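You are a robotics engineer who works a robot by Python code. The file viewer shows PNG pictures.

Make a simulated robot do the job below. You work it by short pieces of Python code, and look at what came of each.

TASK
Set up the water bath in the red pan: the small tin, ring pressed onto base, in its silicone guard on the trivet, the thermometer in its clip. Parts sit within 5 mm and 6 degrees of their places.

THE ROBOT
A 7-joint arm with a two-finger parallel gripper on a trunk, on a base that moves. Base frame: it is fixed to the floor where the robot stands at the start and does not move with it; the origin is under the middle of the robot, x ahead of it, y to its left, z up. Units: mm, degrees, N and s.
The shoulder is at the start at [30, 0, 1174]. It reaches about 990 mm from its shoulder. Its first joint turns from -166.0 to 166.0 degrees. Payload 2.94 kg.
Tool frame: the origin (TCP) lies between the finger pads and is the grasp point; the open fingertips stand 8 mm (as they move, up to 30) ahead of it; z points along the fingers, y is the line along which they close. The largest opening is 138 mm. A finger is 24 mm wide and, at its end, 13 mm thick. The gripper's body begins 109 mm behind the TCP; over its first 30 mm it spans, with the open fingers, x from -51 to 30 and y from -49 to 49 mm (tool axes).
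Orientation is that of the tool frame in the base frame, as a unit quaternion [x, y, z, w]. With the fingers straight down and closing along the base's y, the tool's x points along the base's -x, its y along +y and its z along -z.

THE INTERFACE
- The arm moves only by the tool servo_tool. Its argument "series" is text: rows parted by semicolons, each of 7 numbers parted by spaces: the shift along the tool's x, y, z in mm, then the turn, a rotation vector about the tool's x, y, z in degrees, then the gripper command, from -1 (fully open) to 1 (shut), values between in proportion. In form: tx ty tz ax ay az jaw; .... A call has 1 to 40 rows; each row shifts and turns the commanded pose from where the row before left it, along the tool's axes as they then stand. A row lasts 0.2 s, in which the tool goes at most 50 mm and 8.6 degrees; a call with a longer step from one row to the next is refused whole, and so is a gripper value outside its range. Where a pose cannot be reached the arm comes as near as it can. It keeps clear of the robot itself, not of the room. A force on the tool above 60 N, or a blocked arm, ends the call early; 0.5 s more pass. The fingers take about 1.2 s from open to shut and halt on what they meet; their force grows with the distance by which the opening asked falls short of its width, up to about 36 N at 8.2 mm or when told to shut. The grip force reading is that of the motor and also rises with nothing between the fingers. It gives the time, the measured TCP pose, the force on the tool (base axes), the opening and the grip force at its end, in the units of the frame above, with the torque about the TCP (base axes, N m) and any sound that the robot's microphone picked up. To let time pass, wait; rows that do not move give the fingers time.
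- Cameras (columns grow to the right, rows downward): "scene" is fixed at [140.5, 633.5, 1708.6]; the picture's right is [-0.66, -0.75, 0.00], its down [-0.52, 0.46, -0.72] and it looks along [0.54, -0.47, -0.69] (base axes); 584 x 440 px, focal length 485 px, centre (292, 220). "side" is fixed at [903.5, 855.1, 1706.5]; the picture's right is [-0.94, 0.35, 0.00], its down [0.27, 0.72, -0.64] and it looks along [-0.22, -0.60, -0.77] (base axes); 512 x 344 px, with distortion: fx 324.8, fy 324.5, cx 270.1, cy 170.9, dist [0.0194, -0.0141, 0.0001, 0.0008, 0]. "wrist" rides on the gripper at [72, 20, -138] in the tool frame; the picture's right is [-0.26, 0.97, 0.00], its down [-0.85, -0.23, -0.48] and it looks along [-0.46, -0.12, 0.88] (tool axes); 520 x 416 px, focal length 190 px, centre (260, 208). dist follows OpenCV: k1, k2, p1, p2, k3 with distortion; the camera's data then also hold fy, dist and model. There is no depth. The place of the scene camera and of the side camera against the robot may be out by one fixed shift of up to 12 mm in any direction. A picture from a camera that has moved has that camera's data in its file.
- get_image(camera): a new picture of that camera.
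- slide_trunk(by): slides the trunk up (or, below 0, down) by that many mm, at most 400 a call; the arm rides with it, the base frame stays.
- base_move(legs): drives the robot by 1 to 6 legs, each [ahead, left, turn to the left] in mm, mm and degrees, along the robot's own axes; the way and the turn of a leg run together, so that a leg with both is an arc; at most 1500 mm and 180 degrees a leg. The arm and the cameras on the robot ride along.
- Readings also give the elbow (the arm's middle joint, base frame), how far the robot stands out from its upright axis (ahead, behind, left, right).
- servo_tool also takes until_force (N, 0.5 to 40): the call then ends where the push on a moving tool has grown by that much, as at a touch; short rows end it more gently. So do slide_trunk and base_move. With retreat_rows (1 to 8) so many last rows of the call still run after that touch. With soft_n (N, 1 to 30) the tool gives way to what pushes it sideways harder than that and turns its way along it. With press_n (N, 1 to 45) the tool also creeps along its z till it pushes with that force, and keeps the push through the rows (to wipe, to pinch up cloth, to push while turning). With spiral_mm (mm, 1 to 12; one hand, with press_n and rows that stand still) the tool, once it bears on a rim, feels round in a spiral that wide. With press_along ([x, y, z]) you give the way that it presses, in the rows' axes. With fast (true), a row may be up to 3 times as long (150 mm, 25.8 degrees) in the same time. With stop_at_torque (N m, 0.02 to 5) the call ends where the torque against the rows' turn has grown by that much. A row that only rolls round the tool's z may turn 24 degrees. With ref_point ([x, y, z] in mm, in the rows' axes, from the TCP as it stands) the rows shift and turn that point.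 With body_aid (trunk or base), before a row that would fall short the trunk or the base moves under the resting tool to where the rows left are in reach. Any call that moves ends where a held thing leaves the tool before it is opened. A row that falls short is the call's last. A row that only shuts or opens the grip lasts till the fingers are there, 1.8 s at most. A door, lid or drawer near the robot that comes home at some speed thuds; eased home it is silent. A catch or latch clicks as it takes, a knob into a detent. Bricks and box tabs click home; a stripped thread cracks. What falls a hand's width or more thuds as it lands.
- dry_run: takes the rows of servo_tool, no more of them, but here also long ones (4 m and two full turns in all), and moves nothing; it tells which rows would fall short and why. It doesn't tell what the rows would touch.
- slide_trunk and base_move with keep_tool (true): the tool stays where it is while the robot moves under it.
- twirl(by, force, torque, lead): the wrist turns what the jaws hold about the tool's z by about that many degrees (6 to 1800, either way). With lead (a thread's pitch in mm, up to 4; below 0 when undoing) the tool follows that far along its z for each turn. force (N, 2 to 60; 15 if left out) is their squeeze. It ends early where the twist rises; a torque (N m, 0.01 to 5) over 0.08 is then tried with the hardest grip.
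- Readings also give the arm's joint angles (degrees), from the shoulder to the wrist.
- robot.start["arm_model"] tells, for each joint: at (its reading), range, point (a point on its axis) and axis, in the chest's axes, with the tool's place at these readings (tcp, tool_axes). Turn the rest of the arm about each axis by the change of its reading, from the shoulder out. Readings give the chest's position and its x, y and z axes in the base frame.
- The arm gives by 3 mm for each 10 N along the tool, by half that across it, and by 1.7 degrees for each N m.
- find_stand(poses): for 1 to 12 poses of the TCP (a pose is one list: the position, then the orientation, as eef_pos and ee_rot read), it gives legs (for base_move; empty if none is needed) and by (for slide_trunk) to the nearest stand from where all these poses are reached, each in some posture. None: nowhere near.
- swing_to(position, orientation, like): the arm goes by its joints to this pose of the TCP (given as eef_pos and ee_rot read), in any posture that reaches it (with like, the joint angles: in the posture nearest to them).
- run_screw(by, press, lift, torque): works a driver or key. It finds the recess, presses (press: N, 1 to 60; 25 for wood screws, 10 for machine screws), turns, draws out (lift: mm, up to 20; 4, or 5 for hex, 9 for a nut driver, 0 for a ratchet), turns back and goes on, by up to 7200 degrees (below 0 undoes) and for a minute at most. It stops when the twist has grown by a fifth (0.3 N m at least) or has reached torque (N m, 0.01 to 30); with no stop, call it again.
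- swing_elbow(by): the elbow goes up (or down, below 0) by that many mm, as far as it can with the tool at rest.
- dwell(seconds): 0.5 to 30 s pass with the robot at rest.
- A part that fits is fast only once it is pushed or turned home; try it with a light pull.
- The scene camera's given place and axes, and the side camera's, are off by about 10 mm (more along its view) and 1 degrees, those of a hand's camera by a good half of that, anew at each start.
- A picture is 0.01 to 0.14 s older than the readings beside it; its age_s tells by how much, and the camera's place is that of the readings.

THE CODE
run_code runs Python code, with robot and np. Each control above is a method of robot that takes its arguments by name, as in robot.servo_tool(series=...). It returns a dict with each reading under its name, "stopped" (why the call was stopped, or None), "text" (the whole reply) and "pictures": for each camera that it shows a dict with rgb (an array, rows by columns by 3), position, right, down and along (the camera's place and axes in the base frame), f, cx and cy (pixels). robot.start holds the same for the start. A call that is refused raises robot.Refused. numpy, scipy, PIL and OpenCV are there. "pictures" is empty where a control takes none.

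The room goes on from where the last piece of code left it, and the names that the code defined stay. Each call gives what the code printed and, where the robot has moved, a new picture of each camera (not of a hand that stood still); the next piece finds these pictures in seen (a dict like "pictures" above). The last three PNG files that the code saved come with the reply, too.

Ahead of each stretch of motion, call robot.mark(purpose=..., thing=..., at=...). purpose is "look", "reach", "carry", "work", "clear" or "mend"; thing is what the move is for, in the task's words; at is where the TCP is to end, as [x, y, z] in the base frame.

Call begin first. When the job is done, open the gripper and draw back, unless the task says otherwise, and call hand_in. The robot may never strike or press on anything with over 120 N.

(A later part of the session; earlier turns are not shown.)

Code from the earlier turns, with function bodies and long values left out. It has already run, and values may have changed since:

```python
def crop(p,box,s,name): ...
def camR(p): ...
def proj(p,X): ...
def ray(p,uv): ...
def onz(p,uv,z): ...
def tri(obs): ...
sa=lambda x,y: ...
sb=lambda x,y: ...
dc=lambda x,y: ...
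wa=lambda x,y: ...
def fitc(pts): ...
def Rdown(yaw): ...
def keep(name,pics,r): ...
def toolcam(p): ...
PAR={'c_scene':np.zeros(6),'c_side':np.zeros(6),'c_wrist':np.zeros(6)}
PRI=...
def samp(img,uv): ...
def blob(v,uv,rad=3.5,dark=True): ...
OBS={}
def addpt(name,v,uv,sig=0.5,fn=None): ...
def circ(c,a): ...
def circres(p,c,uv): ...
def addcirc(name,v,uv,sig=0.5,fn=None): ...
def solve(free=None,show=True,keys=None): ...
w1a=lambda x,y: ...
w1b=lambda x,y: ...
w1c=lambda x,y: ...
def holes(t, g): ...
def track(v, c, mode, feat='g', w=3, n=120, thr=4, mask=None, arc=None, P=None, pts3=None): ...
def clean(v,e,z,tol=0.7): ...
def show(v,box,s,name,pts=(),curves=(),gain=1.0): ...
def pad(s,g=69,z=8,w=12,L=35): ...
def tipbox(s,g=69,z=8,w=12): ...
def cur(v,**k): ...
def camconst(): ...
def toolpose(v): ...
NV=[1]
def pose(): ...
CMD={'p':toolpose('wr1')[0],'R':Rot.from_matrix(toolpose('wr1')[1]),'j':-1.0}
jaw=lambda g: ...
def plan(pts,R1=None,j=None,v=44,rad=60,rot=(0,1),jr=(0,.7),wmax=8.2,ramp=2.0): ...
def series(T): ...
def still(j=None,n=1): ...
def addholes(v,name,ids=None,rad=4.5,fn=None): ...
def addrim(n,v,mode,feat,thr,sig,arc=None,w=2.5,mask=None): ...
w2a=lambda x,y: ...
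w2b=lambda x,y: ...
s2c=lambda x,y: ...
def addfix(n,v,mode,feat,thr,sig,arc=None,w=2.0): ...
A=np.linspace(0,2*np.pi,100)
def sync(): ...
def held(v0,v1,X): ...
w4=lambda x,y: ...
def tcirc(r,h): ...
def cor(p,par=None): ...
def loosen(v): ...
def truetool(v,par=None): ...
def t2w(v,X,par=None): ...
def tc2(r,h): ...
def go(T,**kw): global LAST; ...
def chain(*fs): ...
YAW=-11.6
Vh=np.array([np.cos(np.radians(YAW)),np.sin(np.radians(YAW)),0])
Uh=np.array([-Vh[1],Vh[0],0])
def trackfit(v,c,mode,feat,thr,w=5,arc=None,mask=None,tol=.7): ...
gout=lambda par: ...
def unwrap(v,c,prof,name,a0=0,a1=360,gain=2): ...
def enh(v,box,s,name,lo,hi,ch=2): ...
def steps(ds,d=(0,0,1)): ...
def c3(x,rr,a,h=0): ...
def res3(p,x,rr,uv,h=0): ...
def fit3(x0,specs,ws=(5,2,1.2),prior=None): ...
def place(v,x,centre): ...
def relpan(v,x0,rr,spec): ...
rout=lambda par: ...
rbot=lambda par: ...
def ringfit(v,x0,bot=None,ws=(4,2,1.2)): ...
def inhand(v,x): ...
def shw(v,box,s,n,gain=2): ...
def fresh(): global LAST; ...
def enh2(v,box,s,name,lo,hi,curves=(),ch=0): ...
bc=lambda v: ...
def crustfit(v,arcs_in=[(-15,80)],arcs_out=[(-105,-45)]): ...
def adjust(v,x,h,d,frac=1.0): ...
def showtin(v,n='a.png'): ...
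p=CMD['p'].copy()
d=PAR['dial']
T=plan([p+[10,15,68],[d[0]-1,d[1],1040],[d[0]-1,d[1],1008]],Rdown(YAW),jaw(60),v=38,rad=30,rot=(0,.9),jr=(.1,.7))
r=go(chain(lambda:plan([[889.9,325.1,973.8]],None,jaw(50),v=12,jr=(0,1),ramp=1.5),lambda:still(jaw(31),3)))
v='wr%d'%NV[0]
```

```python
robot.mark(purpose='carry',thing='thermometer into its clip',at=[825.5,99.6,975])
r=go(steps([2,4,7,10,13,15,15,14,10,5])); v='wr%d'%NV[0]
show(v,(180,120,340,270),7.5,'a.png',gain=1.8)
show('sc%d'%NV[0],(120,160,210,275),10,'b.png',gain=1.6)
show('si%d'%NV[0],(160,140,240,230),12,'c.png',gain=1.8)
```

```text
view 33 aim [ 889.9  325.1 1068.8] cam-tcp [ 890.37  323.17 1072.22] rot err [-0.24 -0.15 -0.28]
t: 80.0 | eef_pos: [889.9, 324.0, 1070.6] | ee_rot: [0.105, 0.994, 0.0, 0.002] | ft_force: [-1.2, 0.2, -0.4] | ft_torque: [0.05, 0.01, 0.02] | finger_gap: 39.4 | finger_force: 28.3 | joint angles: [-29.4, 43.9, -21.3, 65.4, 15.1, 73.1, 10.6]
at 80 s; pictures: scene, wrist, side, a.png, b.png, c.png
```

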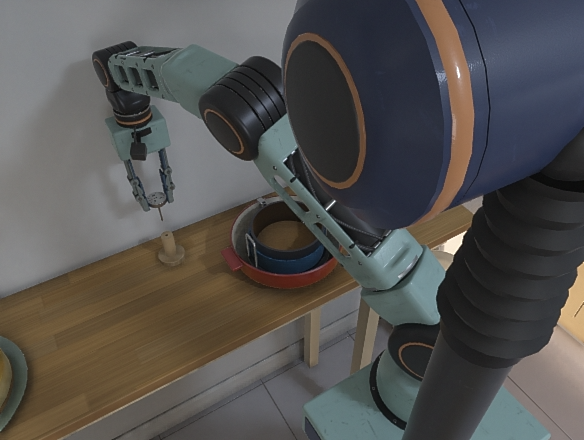

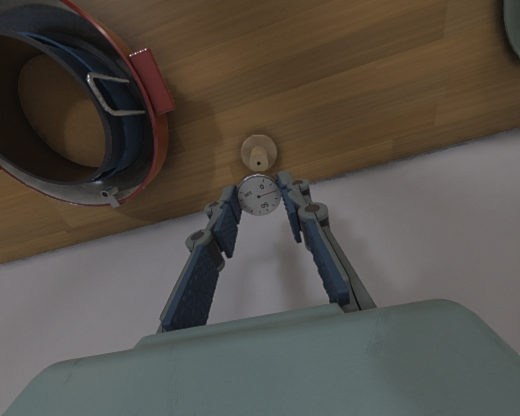

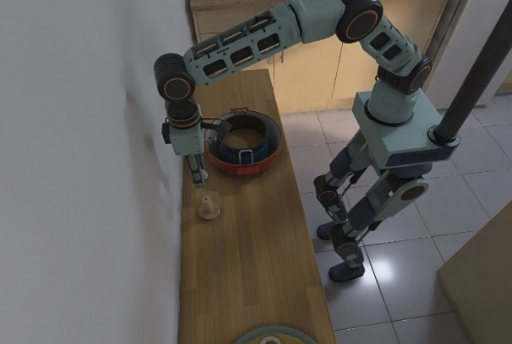

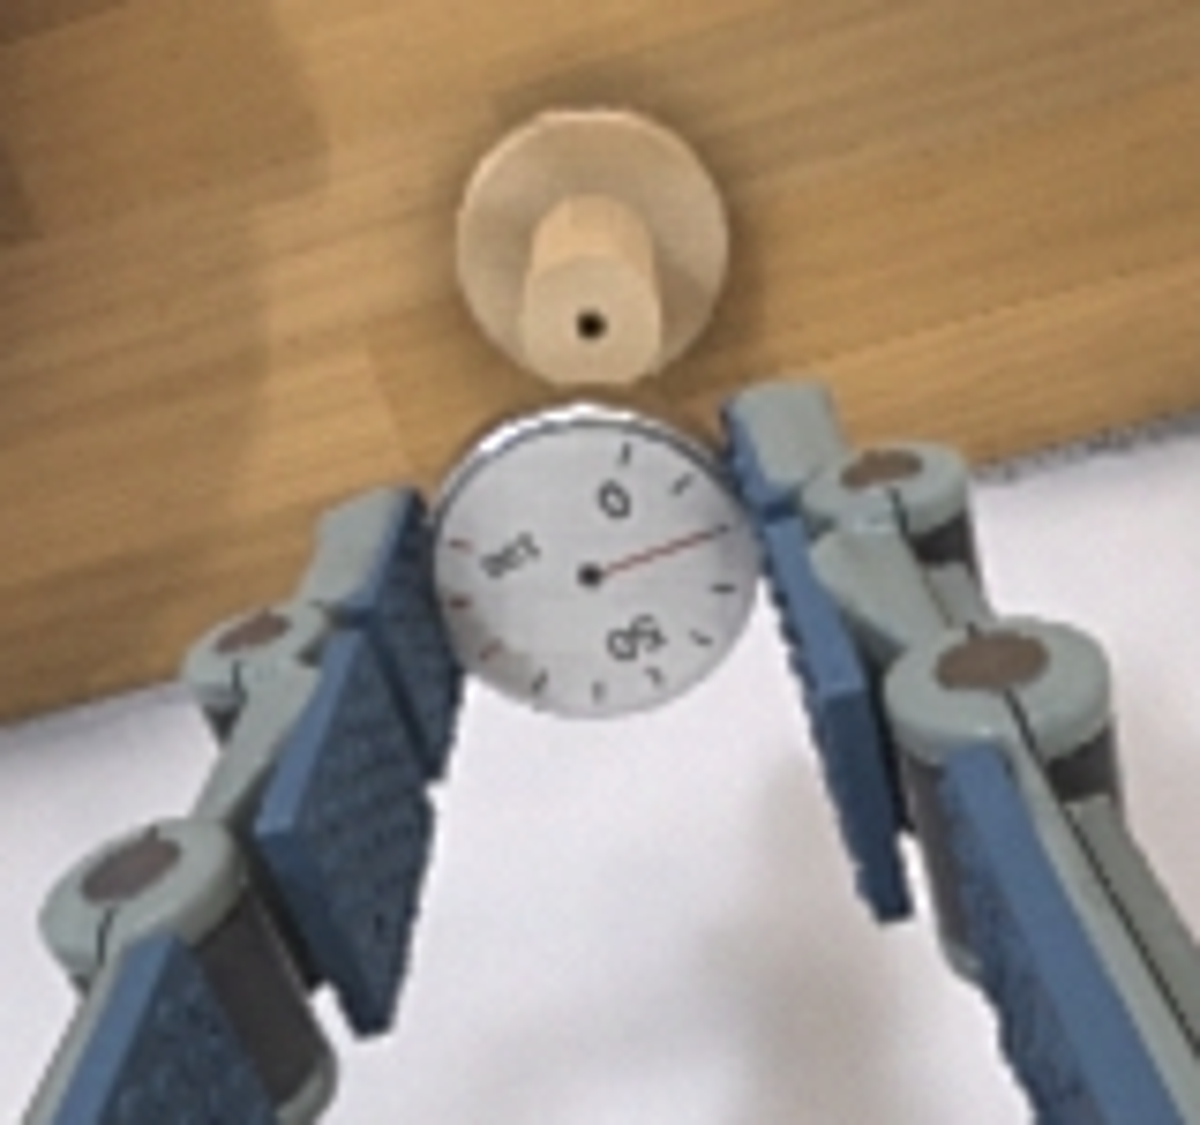

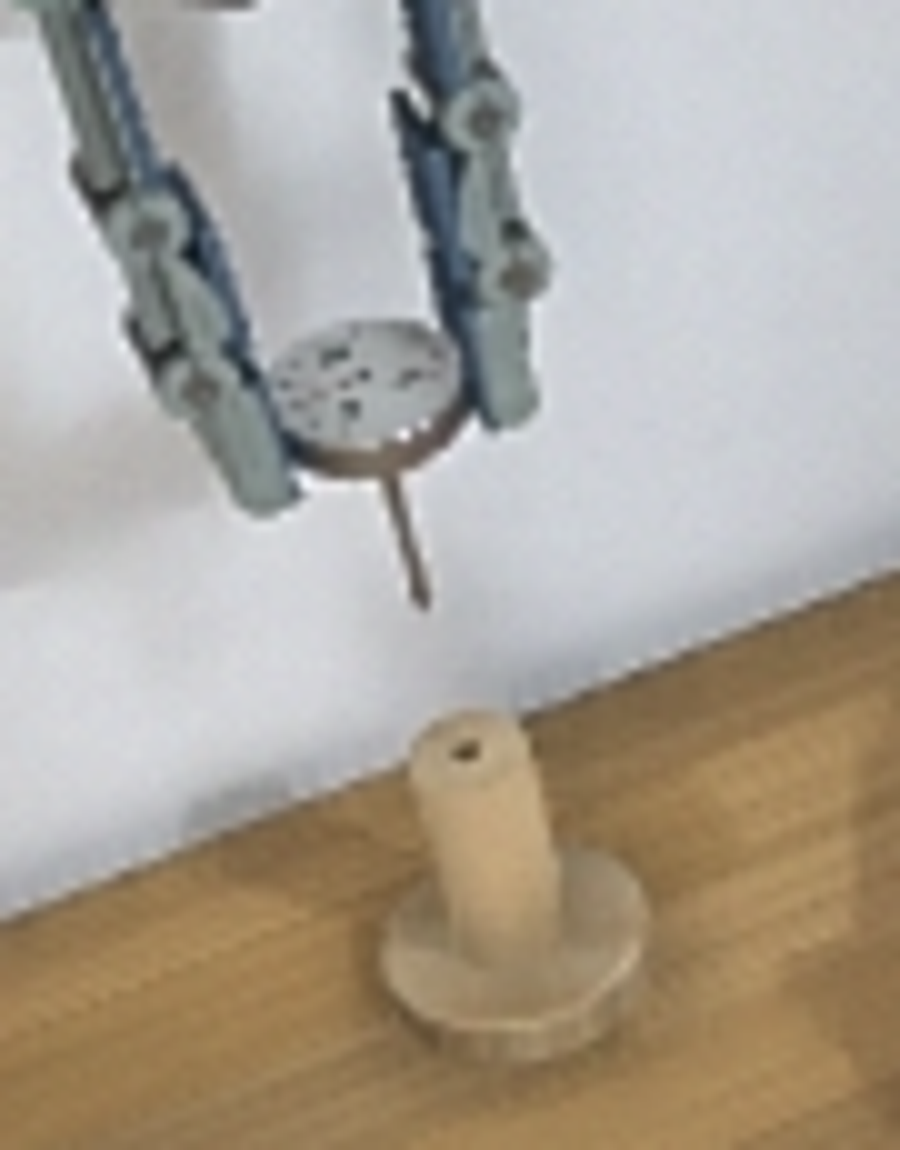

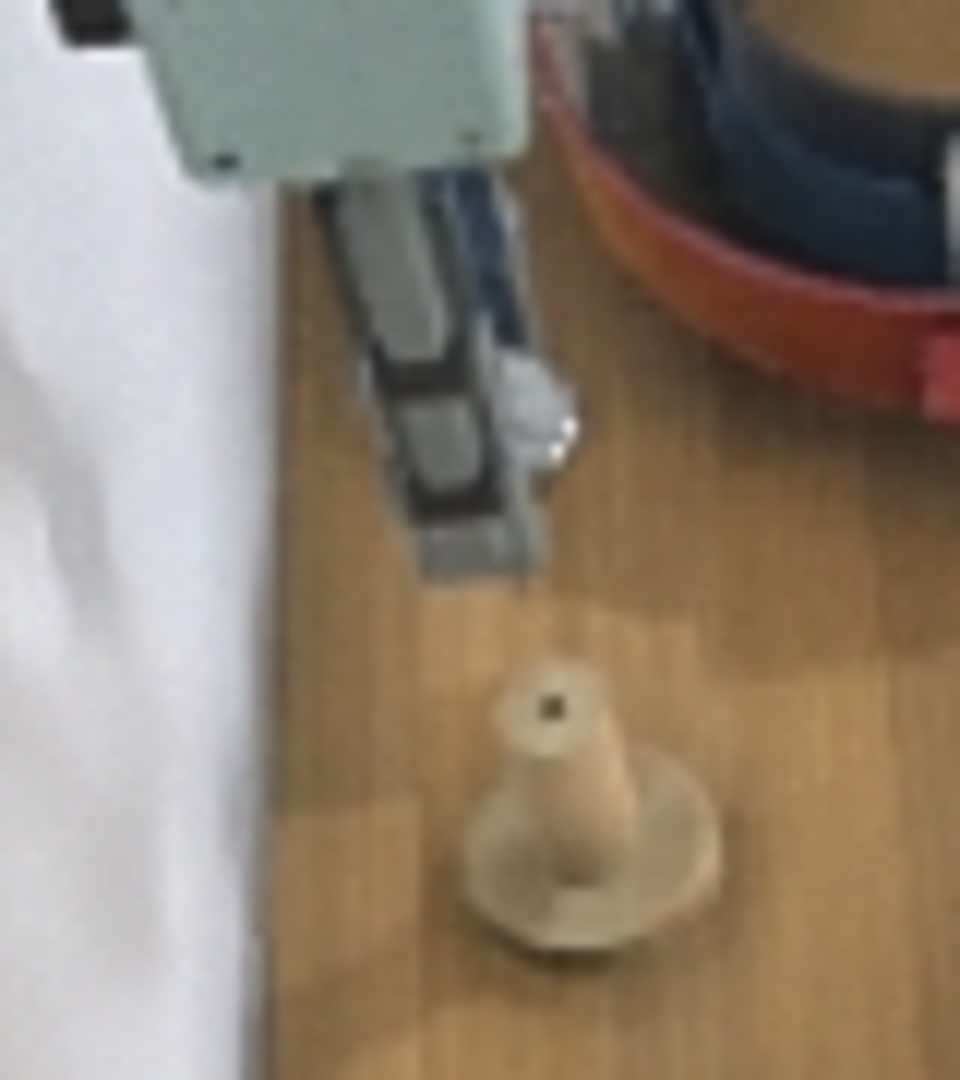

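```python
t,R=toolpose('wr33'); print(t)
hubw=blob('wr33',(180+590/7.5,120+576/7.5),2.2); hubs=blob('sc33',(156.2,197.5),1.6)
hub,res=tri([(cor('wr33'),hubw),(cor('sc33'),hubs)]); print('hub',hub,res,'tool',R.T@(hub-t))
hole,res=tri([(cor('wr33'),blob('wr33',(180+591/7.5,120+325/7.5),3)),(cor('sc33'),blob('sc33',(166.5,235.1),2.2)),(cor('si33'),blob('si33',(160+552/12,140+707/12),2))]); print('hole',hole,res,'tool',R.T@(hole-t))
c=cor('sc33'); dd=ray(c,(162.5,221.0))[0]; s=((hub-c['position'])[:2]@dd[:2])/(dd[:2]@dd[:2]); tip=c['position']+s*dd; print('tip',tip,'tool',R.T@(tip-t))
print('tip via side',tri([(cor('sc33'),(162.5,221.0)),(cor('si33'),(160+525/12,140+592/12))]))
```

```text
[ 890.37  323.17 1072.22]
hub [ 889.53  323.78 1058.25] [array([ 0.4, -0.1]), array([ 0.2, -0.1])] tool [ 1.    0.47 13.97]
hole [890.82 322.98 946.5 ] [array([0.6, 0.3]), array([ 0.3, -0. ]), array([ 0.1, -0. ])] tool [ -0.04   0.34 125.72]
tip [889.91 324.74 991.77] tool [ 1.06  1.72 80.44]
tip via side (array([890.36, 323.83, 992.21]), [array([ 0.2, -0.5]), array([0.2, 0.3])])
at 80 s; pictures: none, as the robot has not moved
```

```python
r=go(plan([[825.2,99.6,1054]],None,v=30,ramp=3)); v='wr%d'%NV[0]
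t,R=toolpose(v)
show(v,(210,130,310,230),11,'a.png',[proj(cor(v),PAR['clip'])],[proj(cor(v),circ([*PAR['clip'],5.8],A)),proj(cor(v),circ(PAR['pan'],A))],gain=1.8)
show('sc%d'%NV[0],(215,130,305,230),11,'b.png',gain=1.6)
show('si%d'%NV[0],(165,80,245,170),12,'c.png',gain=1.8)
```

```text
view 34 aim [ 825.2   99.6 1054. ] cam-tcp [ 824.52   97.89 1055.89] rot err [-0.11 -0.03 -0.36]
t: 82.5 | eef_pos: [823.4, 98.7, 1054.0] | ee_rot: [0.105, 0.994, 0.0, 0.001] | ft_force: [0.3, 0.1, -0.2] | ft_torque: [0.01, 0.04, 0.01] | finger_gap: 39.4 | finger_force: 28.2 | joint angles: [-10.9, 36.5, -23.7, 81.9, 15.3, 64.6, -13.9]
at 83 s; pictures: scene, wrist, side, a.png, b.png, c.png
```

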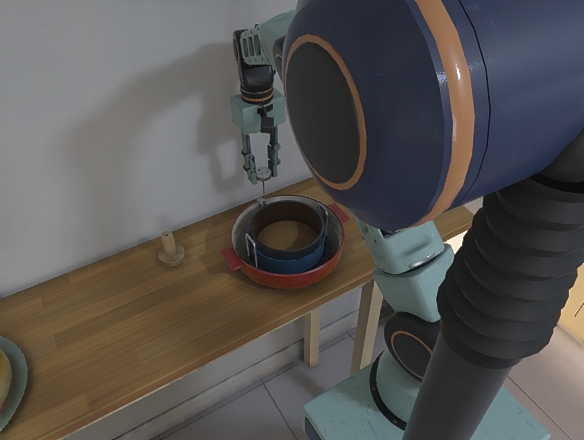

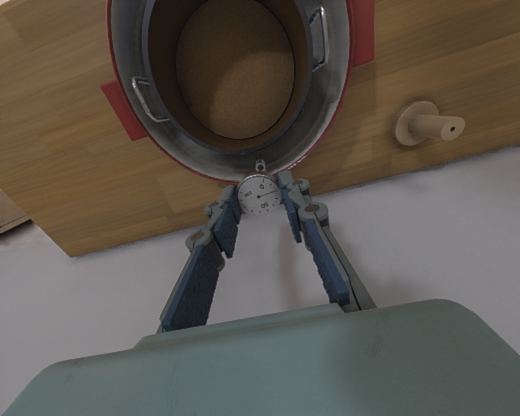

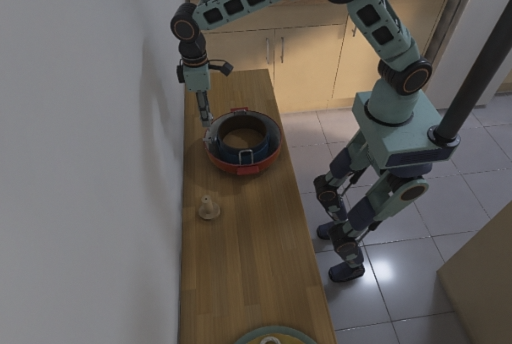

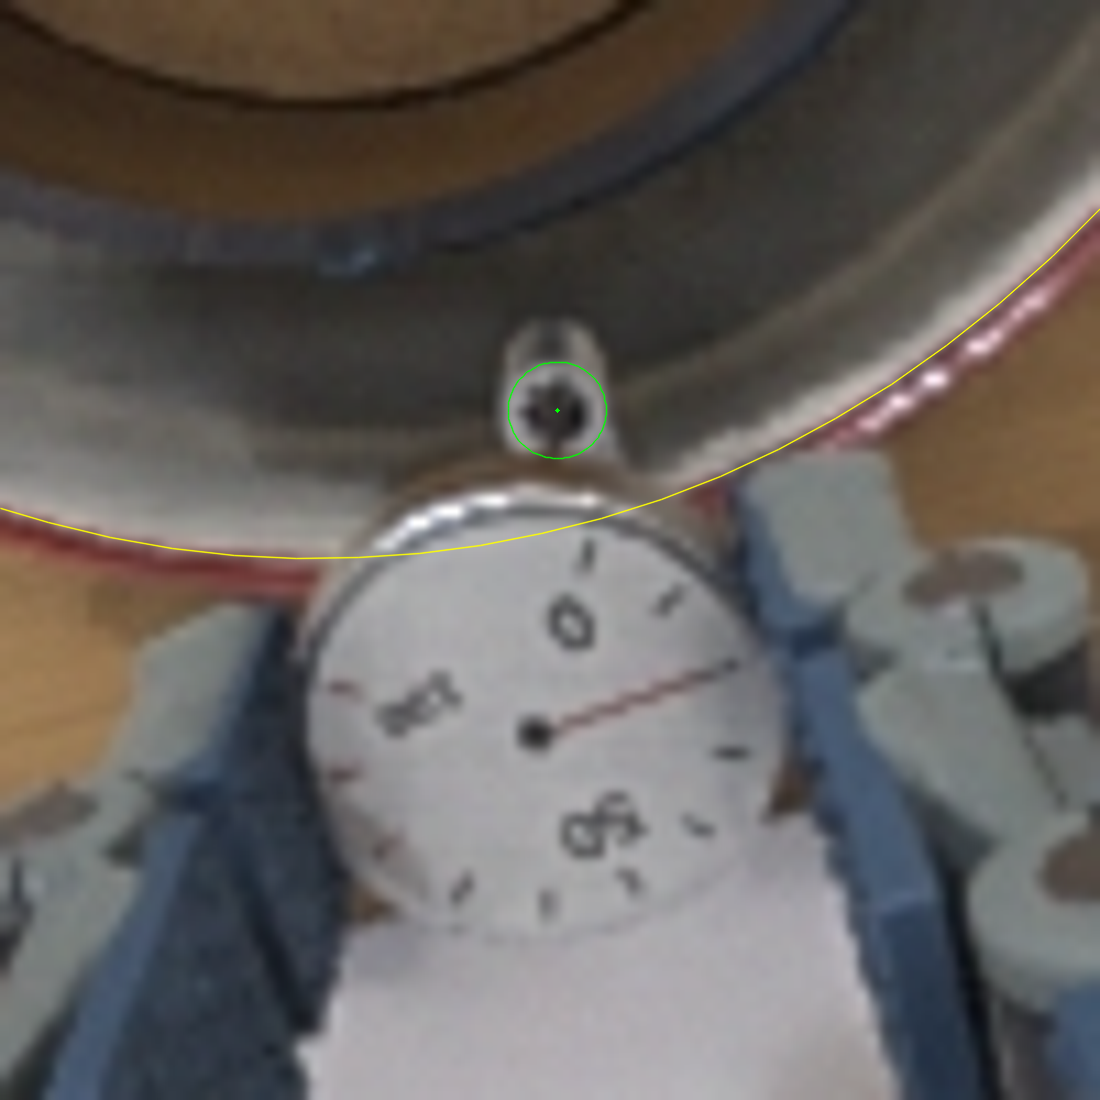

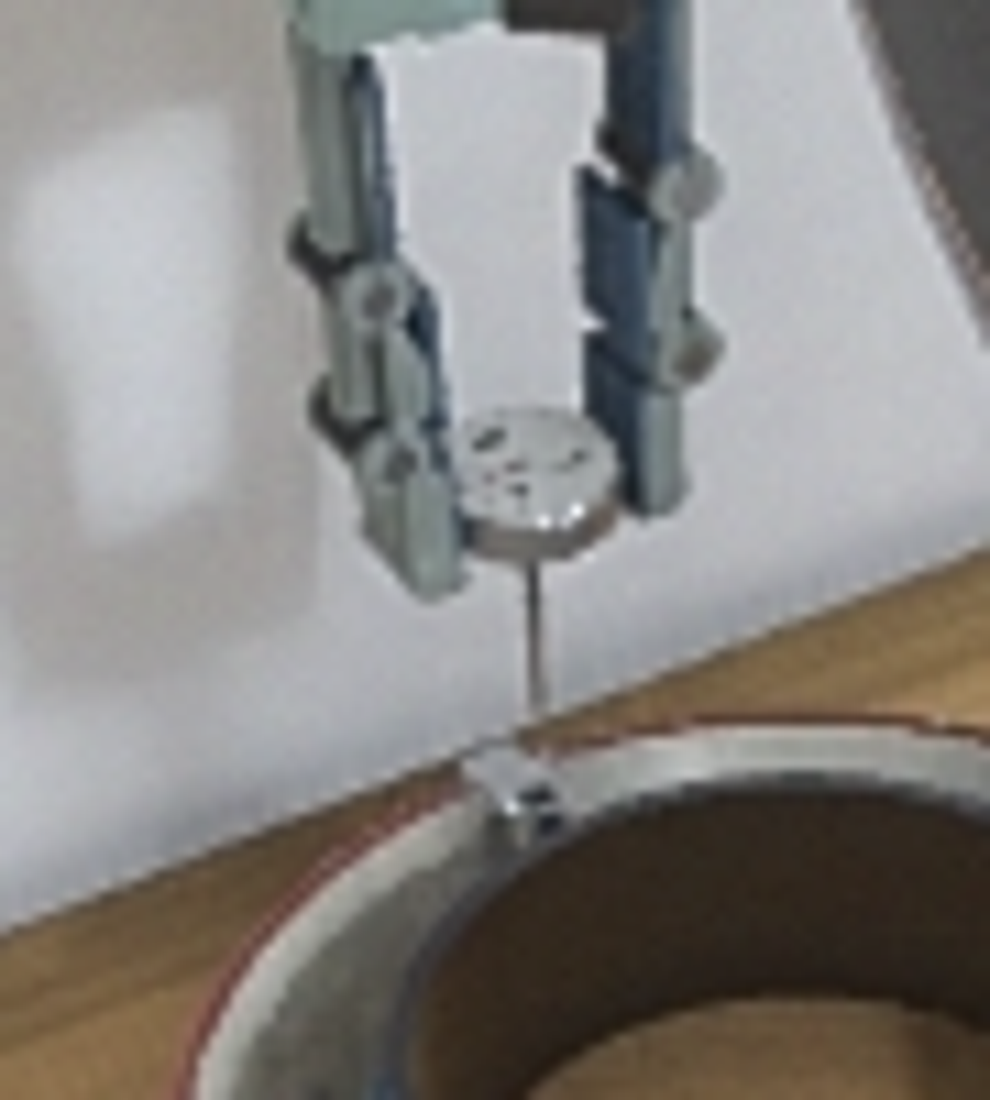

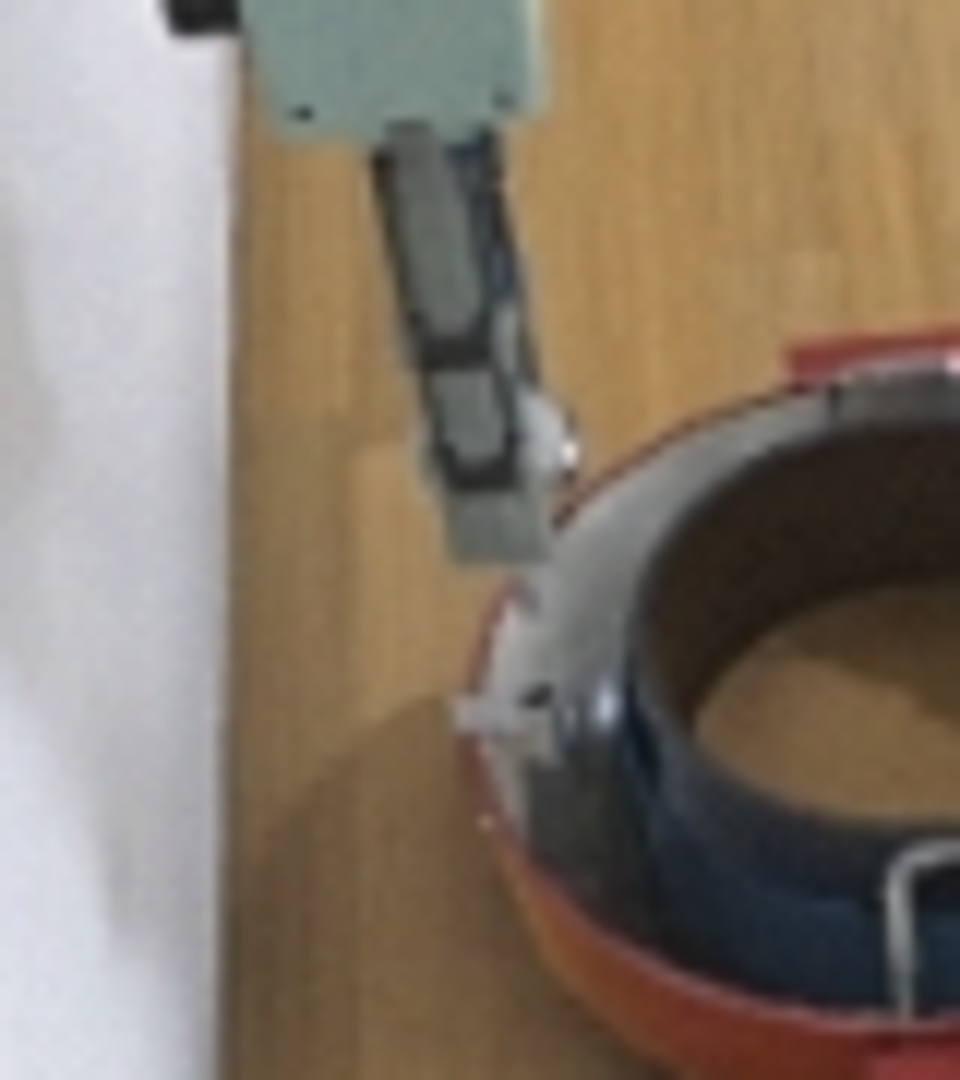

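```python
p=CMD['p']+[1.0,.2,0]
r=go(plan([[p[0],p[1],1044],[p[0],p[1],966]],v=4.5,ramp=1,rad=4),until_force=4); v='wr%d'%NV[0]
show(v,(180,120,340,270),7.5,'a.png',gain=1.8)
show('sc%d'%NV[0],(215,140,305,240),11,'b.png',gain=1.6)
```

```text
view 35 aim [826.2  99.8 966. ] cam-tcp [826.39  99.25 977.69] rot err [-0.04  0.03 -0.36]
t: 87.1 | eef_pos: [823.9, 98.3, 975.9] | ee_rot: [0.105, 0.994, 0.001, 0.0] | ft_force: [-1.3, 2.6, 0.6] | ft_torque: [0.09, 0.01, 0.0] | finger_gap: 39.4 | finger_force: 28.1 | joint angles: [-10.3, 42.5, -22.7, 85.5, 18.3, 55.7, -16.0] | stopped in row 20: the force on the tool changed by as much as was asked; the commanded pose now lies on the row's line, as far along as the tool got
at 87 s; pictures: scene, wrist, side, a.png, b.png
```

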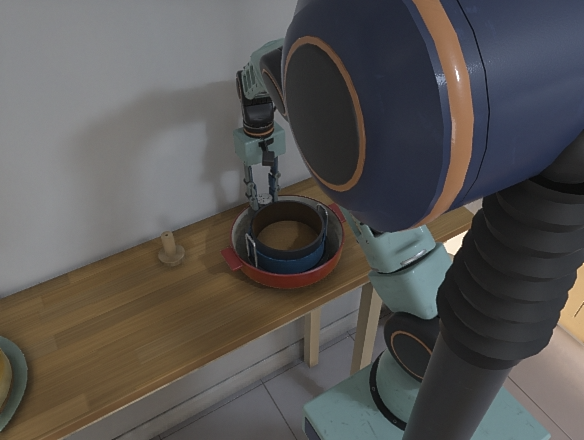

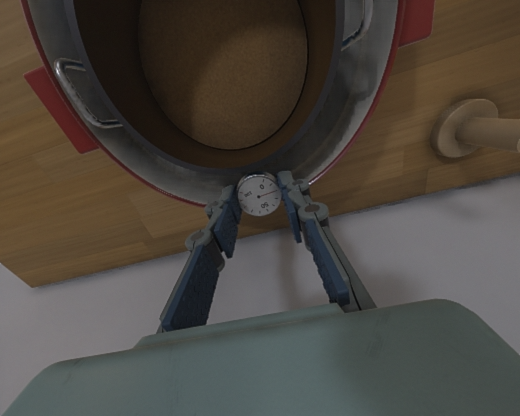

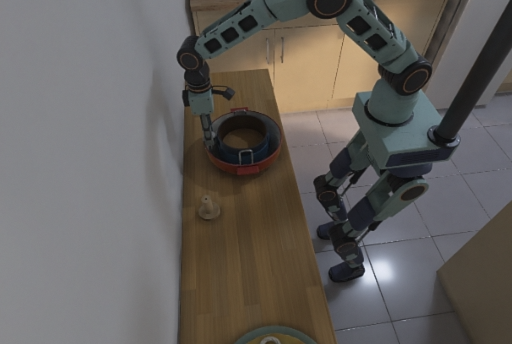

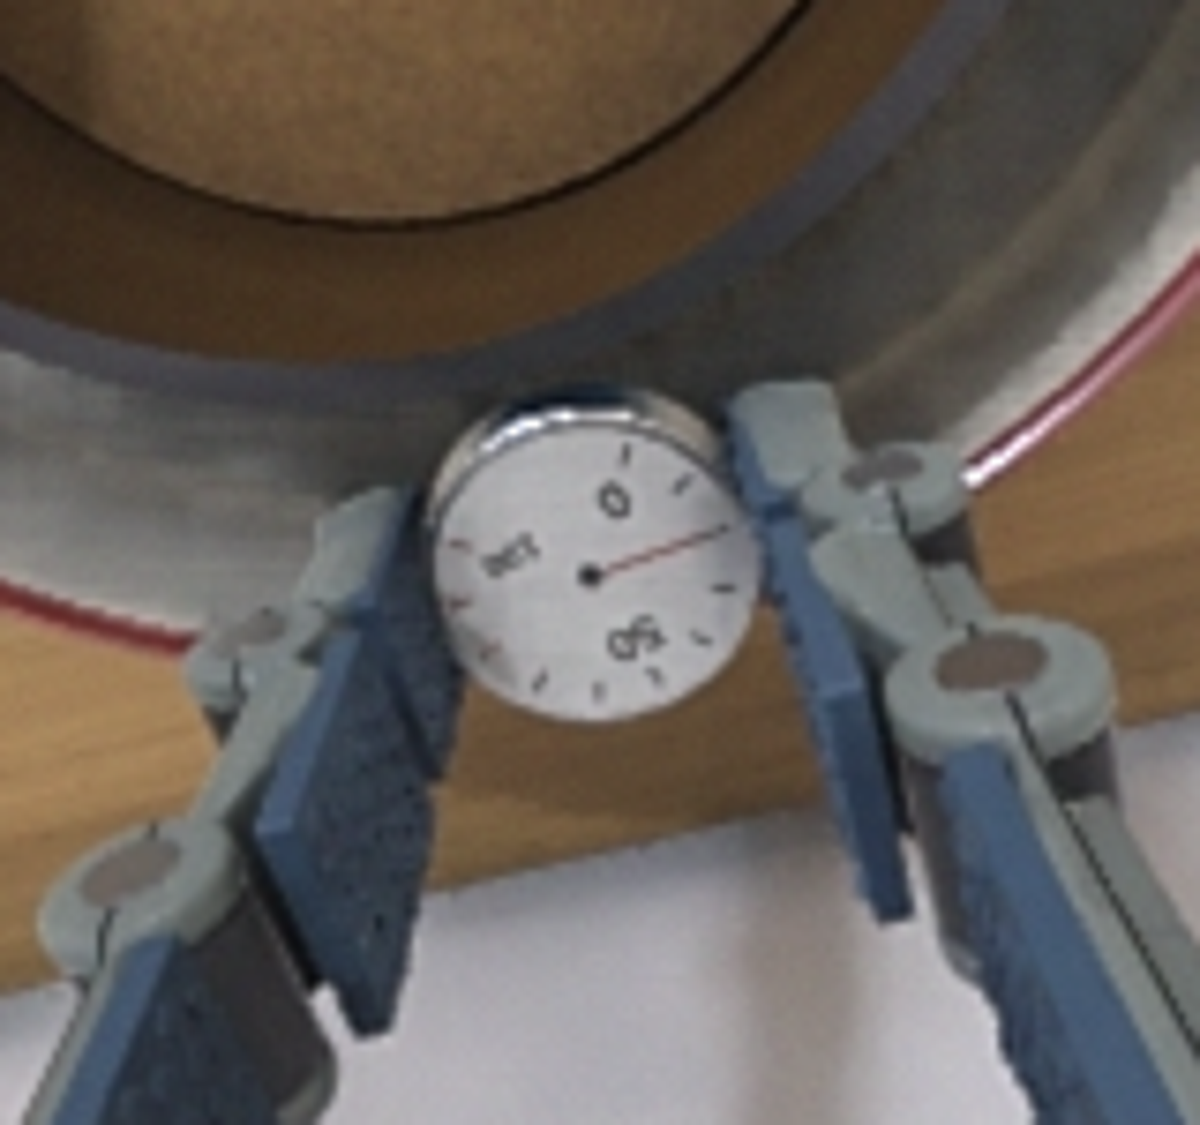

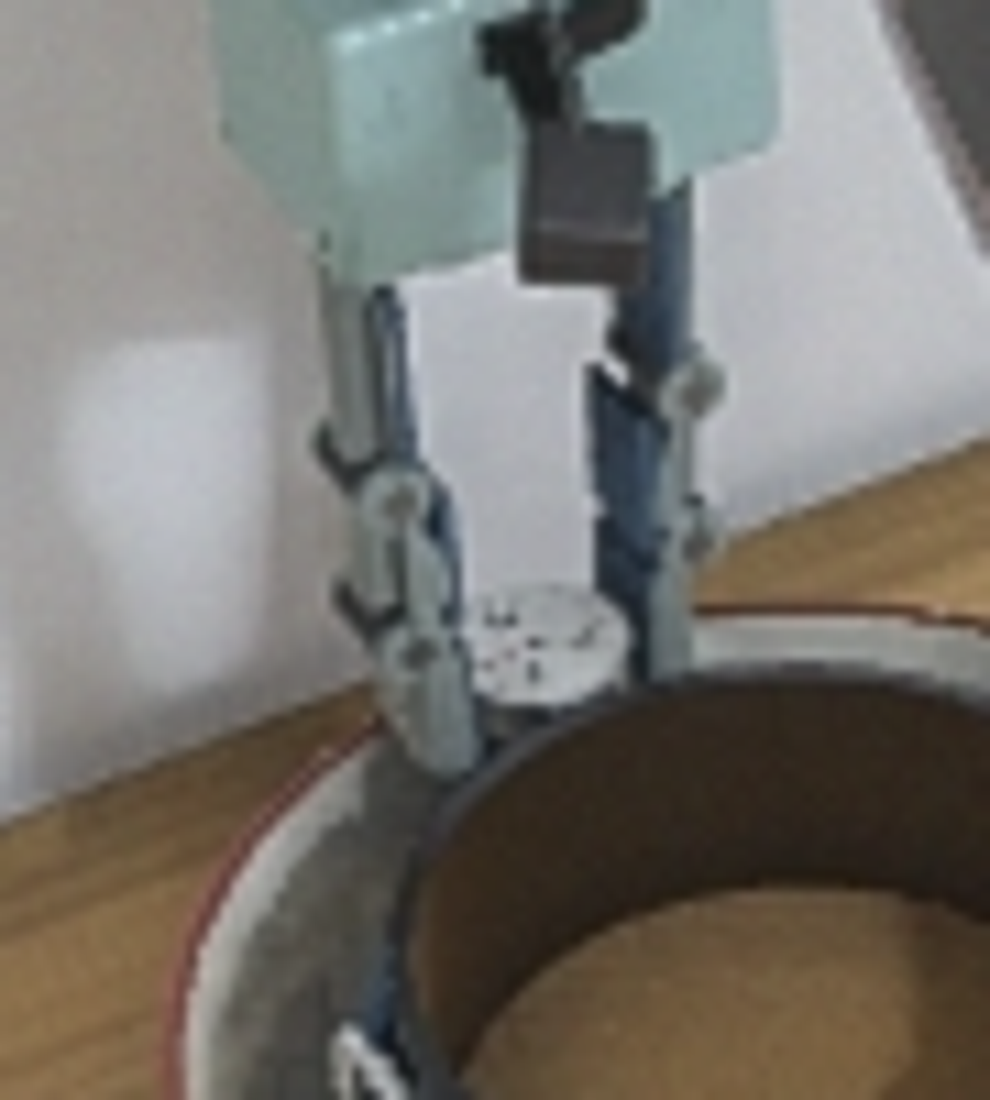

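```python
robot.mark(purpose='work',thing='thermometer into its clip',at=[825.5,99.6,976])
p=CMD['p']+[-.4,.7,0]; print(p)
r=go([(p+[0,0,-k],CMD['R'],CMD['j']) for k in (1,2.3,3.6,4.9,6.2)],until_force=10); v='wr%d'%NV[0]
show('sc%d'%NV[0],(215,140,305,240),11,'b.png',gain=1.6)
```

```text
[825.8  100.5  977.69]
view 36 aim [825.8  100.5  971.49] cam-tcp [826.36  99.27 977.69] rot err [-0.08 -0.04 -0.35]
t: 88.8 | eef_pos: [823.9, 98.3, 975.9] | ee_rot: [0.105, 0.994, 0.0, 0.001] | ft_force: [-2.3, 1.7, 2.4] | ft_torque: [0.05, 0.05, -0.04] | finger_gap: 39.4 | finger_force: 27.7 | joint angles: [-10.3, 42.4, -22.6, 85.6, 18.2, 55.6, -16.0] | stopped in row 5: the force on the tool changed by as much as was asked; the commanded pose now lies on the row's line, as far along as the tool got
at 89 s; pictures: scene, wrist, side, b.png
```

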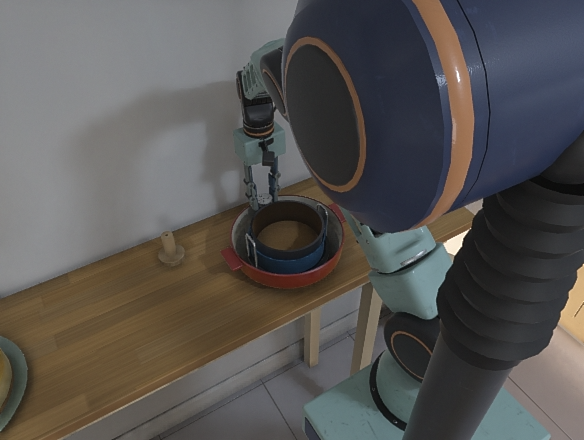

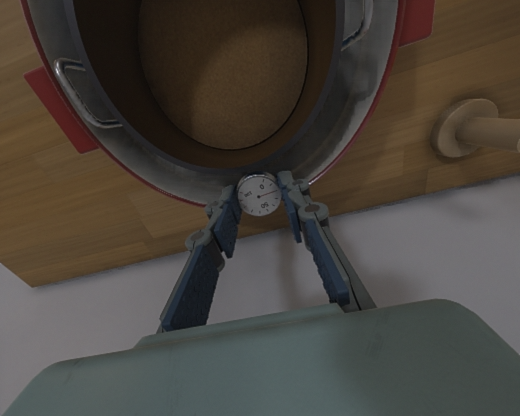

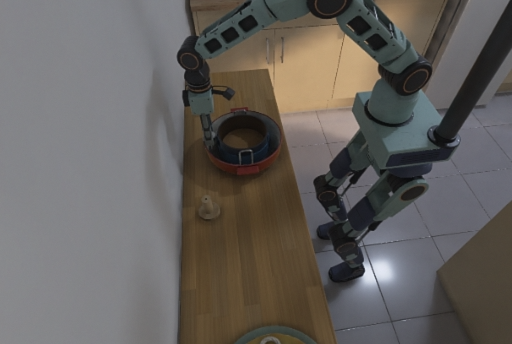

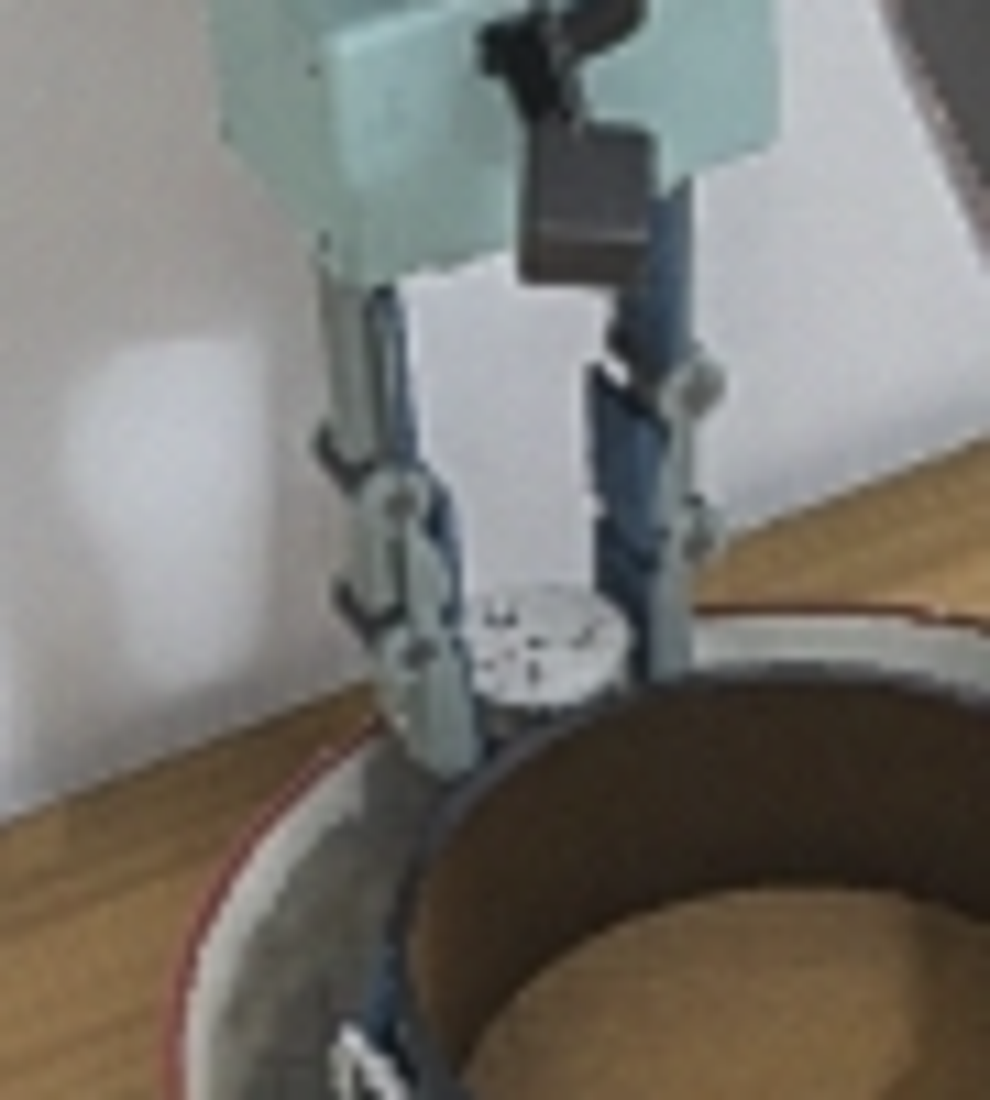

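```python
robot.mark(purpose='clear',thing='thermometer',at=[690,127,1170])
p=CMD['p'].copy()
r=go(chain(lambda:still(jaw(54)),lambda:plan([p+[0,0,110],[690,127,1170]],None,-1.0,v=32,ramp=2.5,rad=50,jr=(.25,.9)))); v='wr%d'%NV[0]
show(v,(170,70,370,250),6.5,'a.png',gain=1.8)
show('sc%d'%NV[0],(210,165,370,300),8,'b.png',gain=1.7)
show('si%d'%NV[0],(185,95,305,230),9,'c.png',gain=1.8)
```

```text
view 37 aim [ 690.  127. 1170.] cam-tcp [ 689.02  126.41 1167.57] rot err [ 0.03  0.01 -0.37]
t: 92.3 | eef_pos: [687.5, 126.4, 1166.6] | ee_rot: [0.105, 0.994, 0.001, 0.0] | ft_force: [0.5, 0.0, 0.1] | ft_torque: [-0.01, 0.0, 0.0] | finger_gap: 137.7 | finger_force: 0.1 | joint angles: [-17.7, 8.7, -26.6, 102.1, 4.2, 70.1, -8.7]
at 92 s; pictures: scene, wrist, side, a.png, b.png, c.png
```

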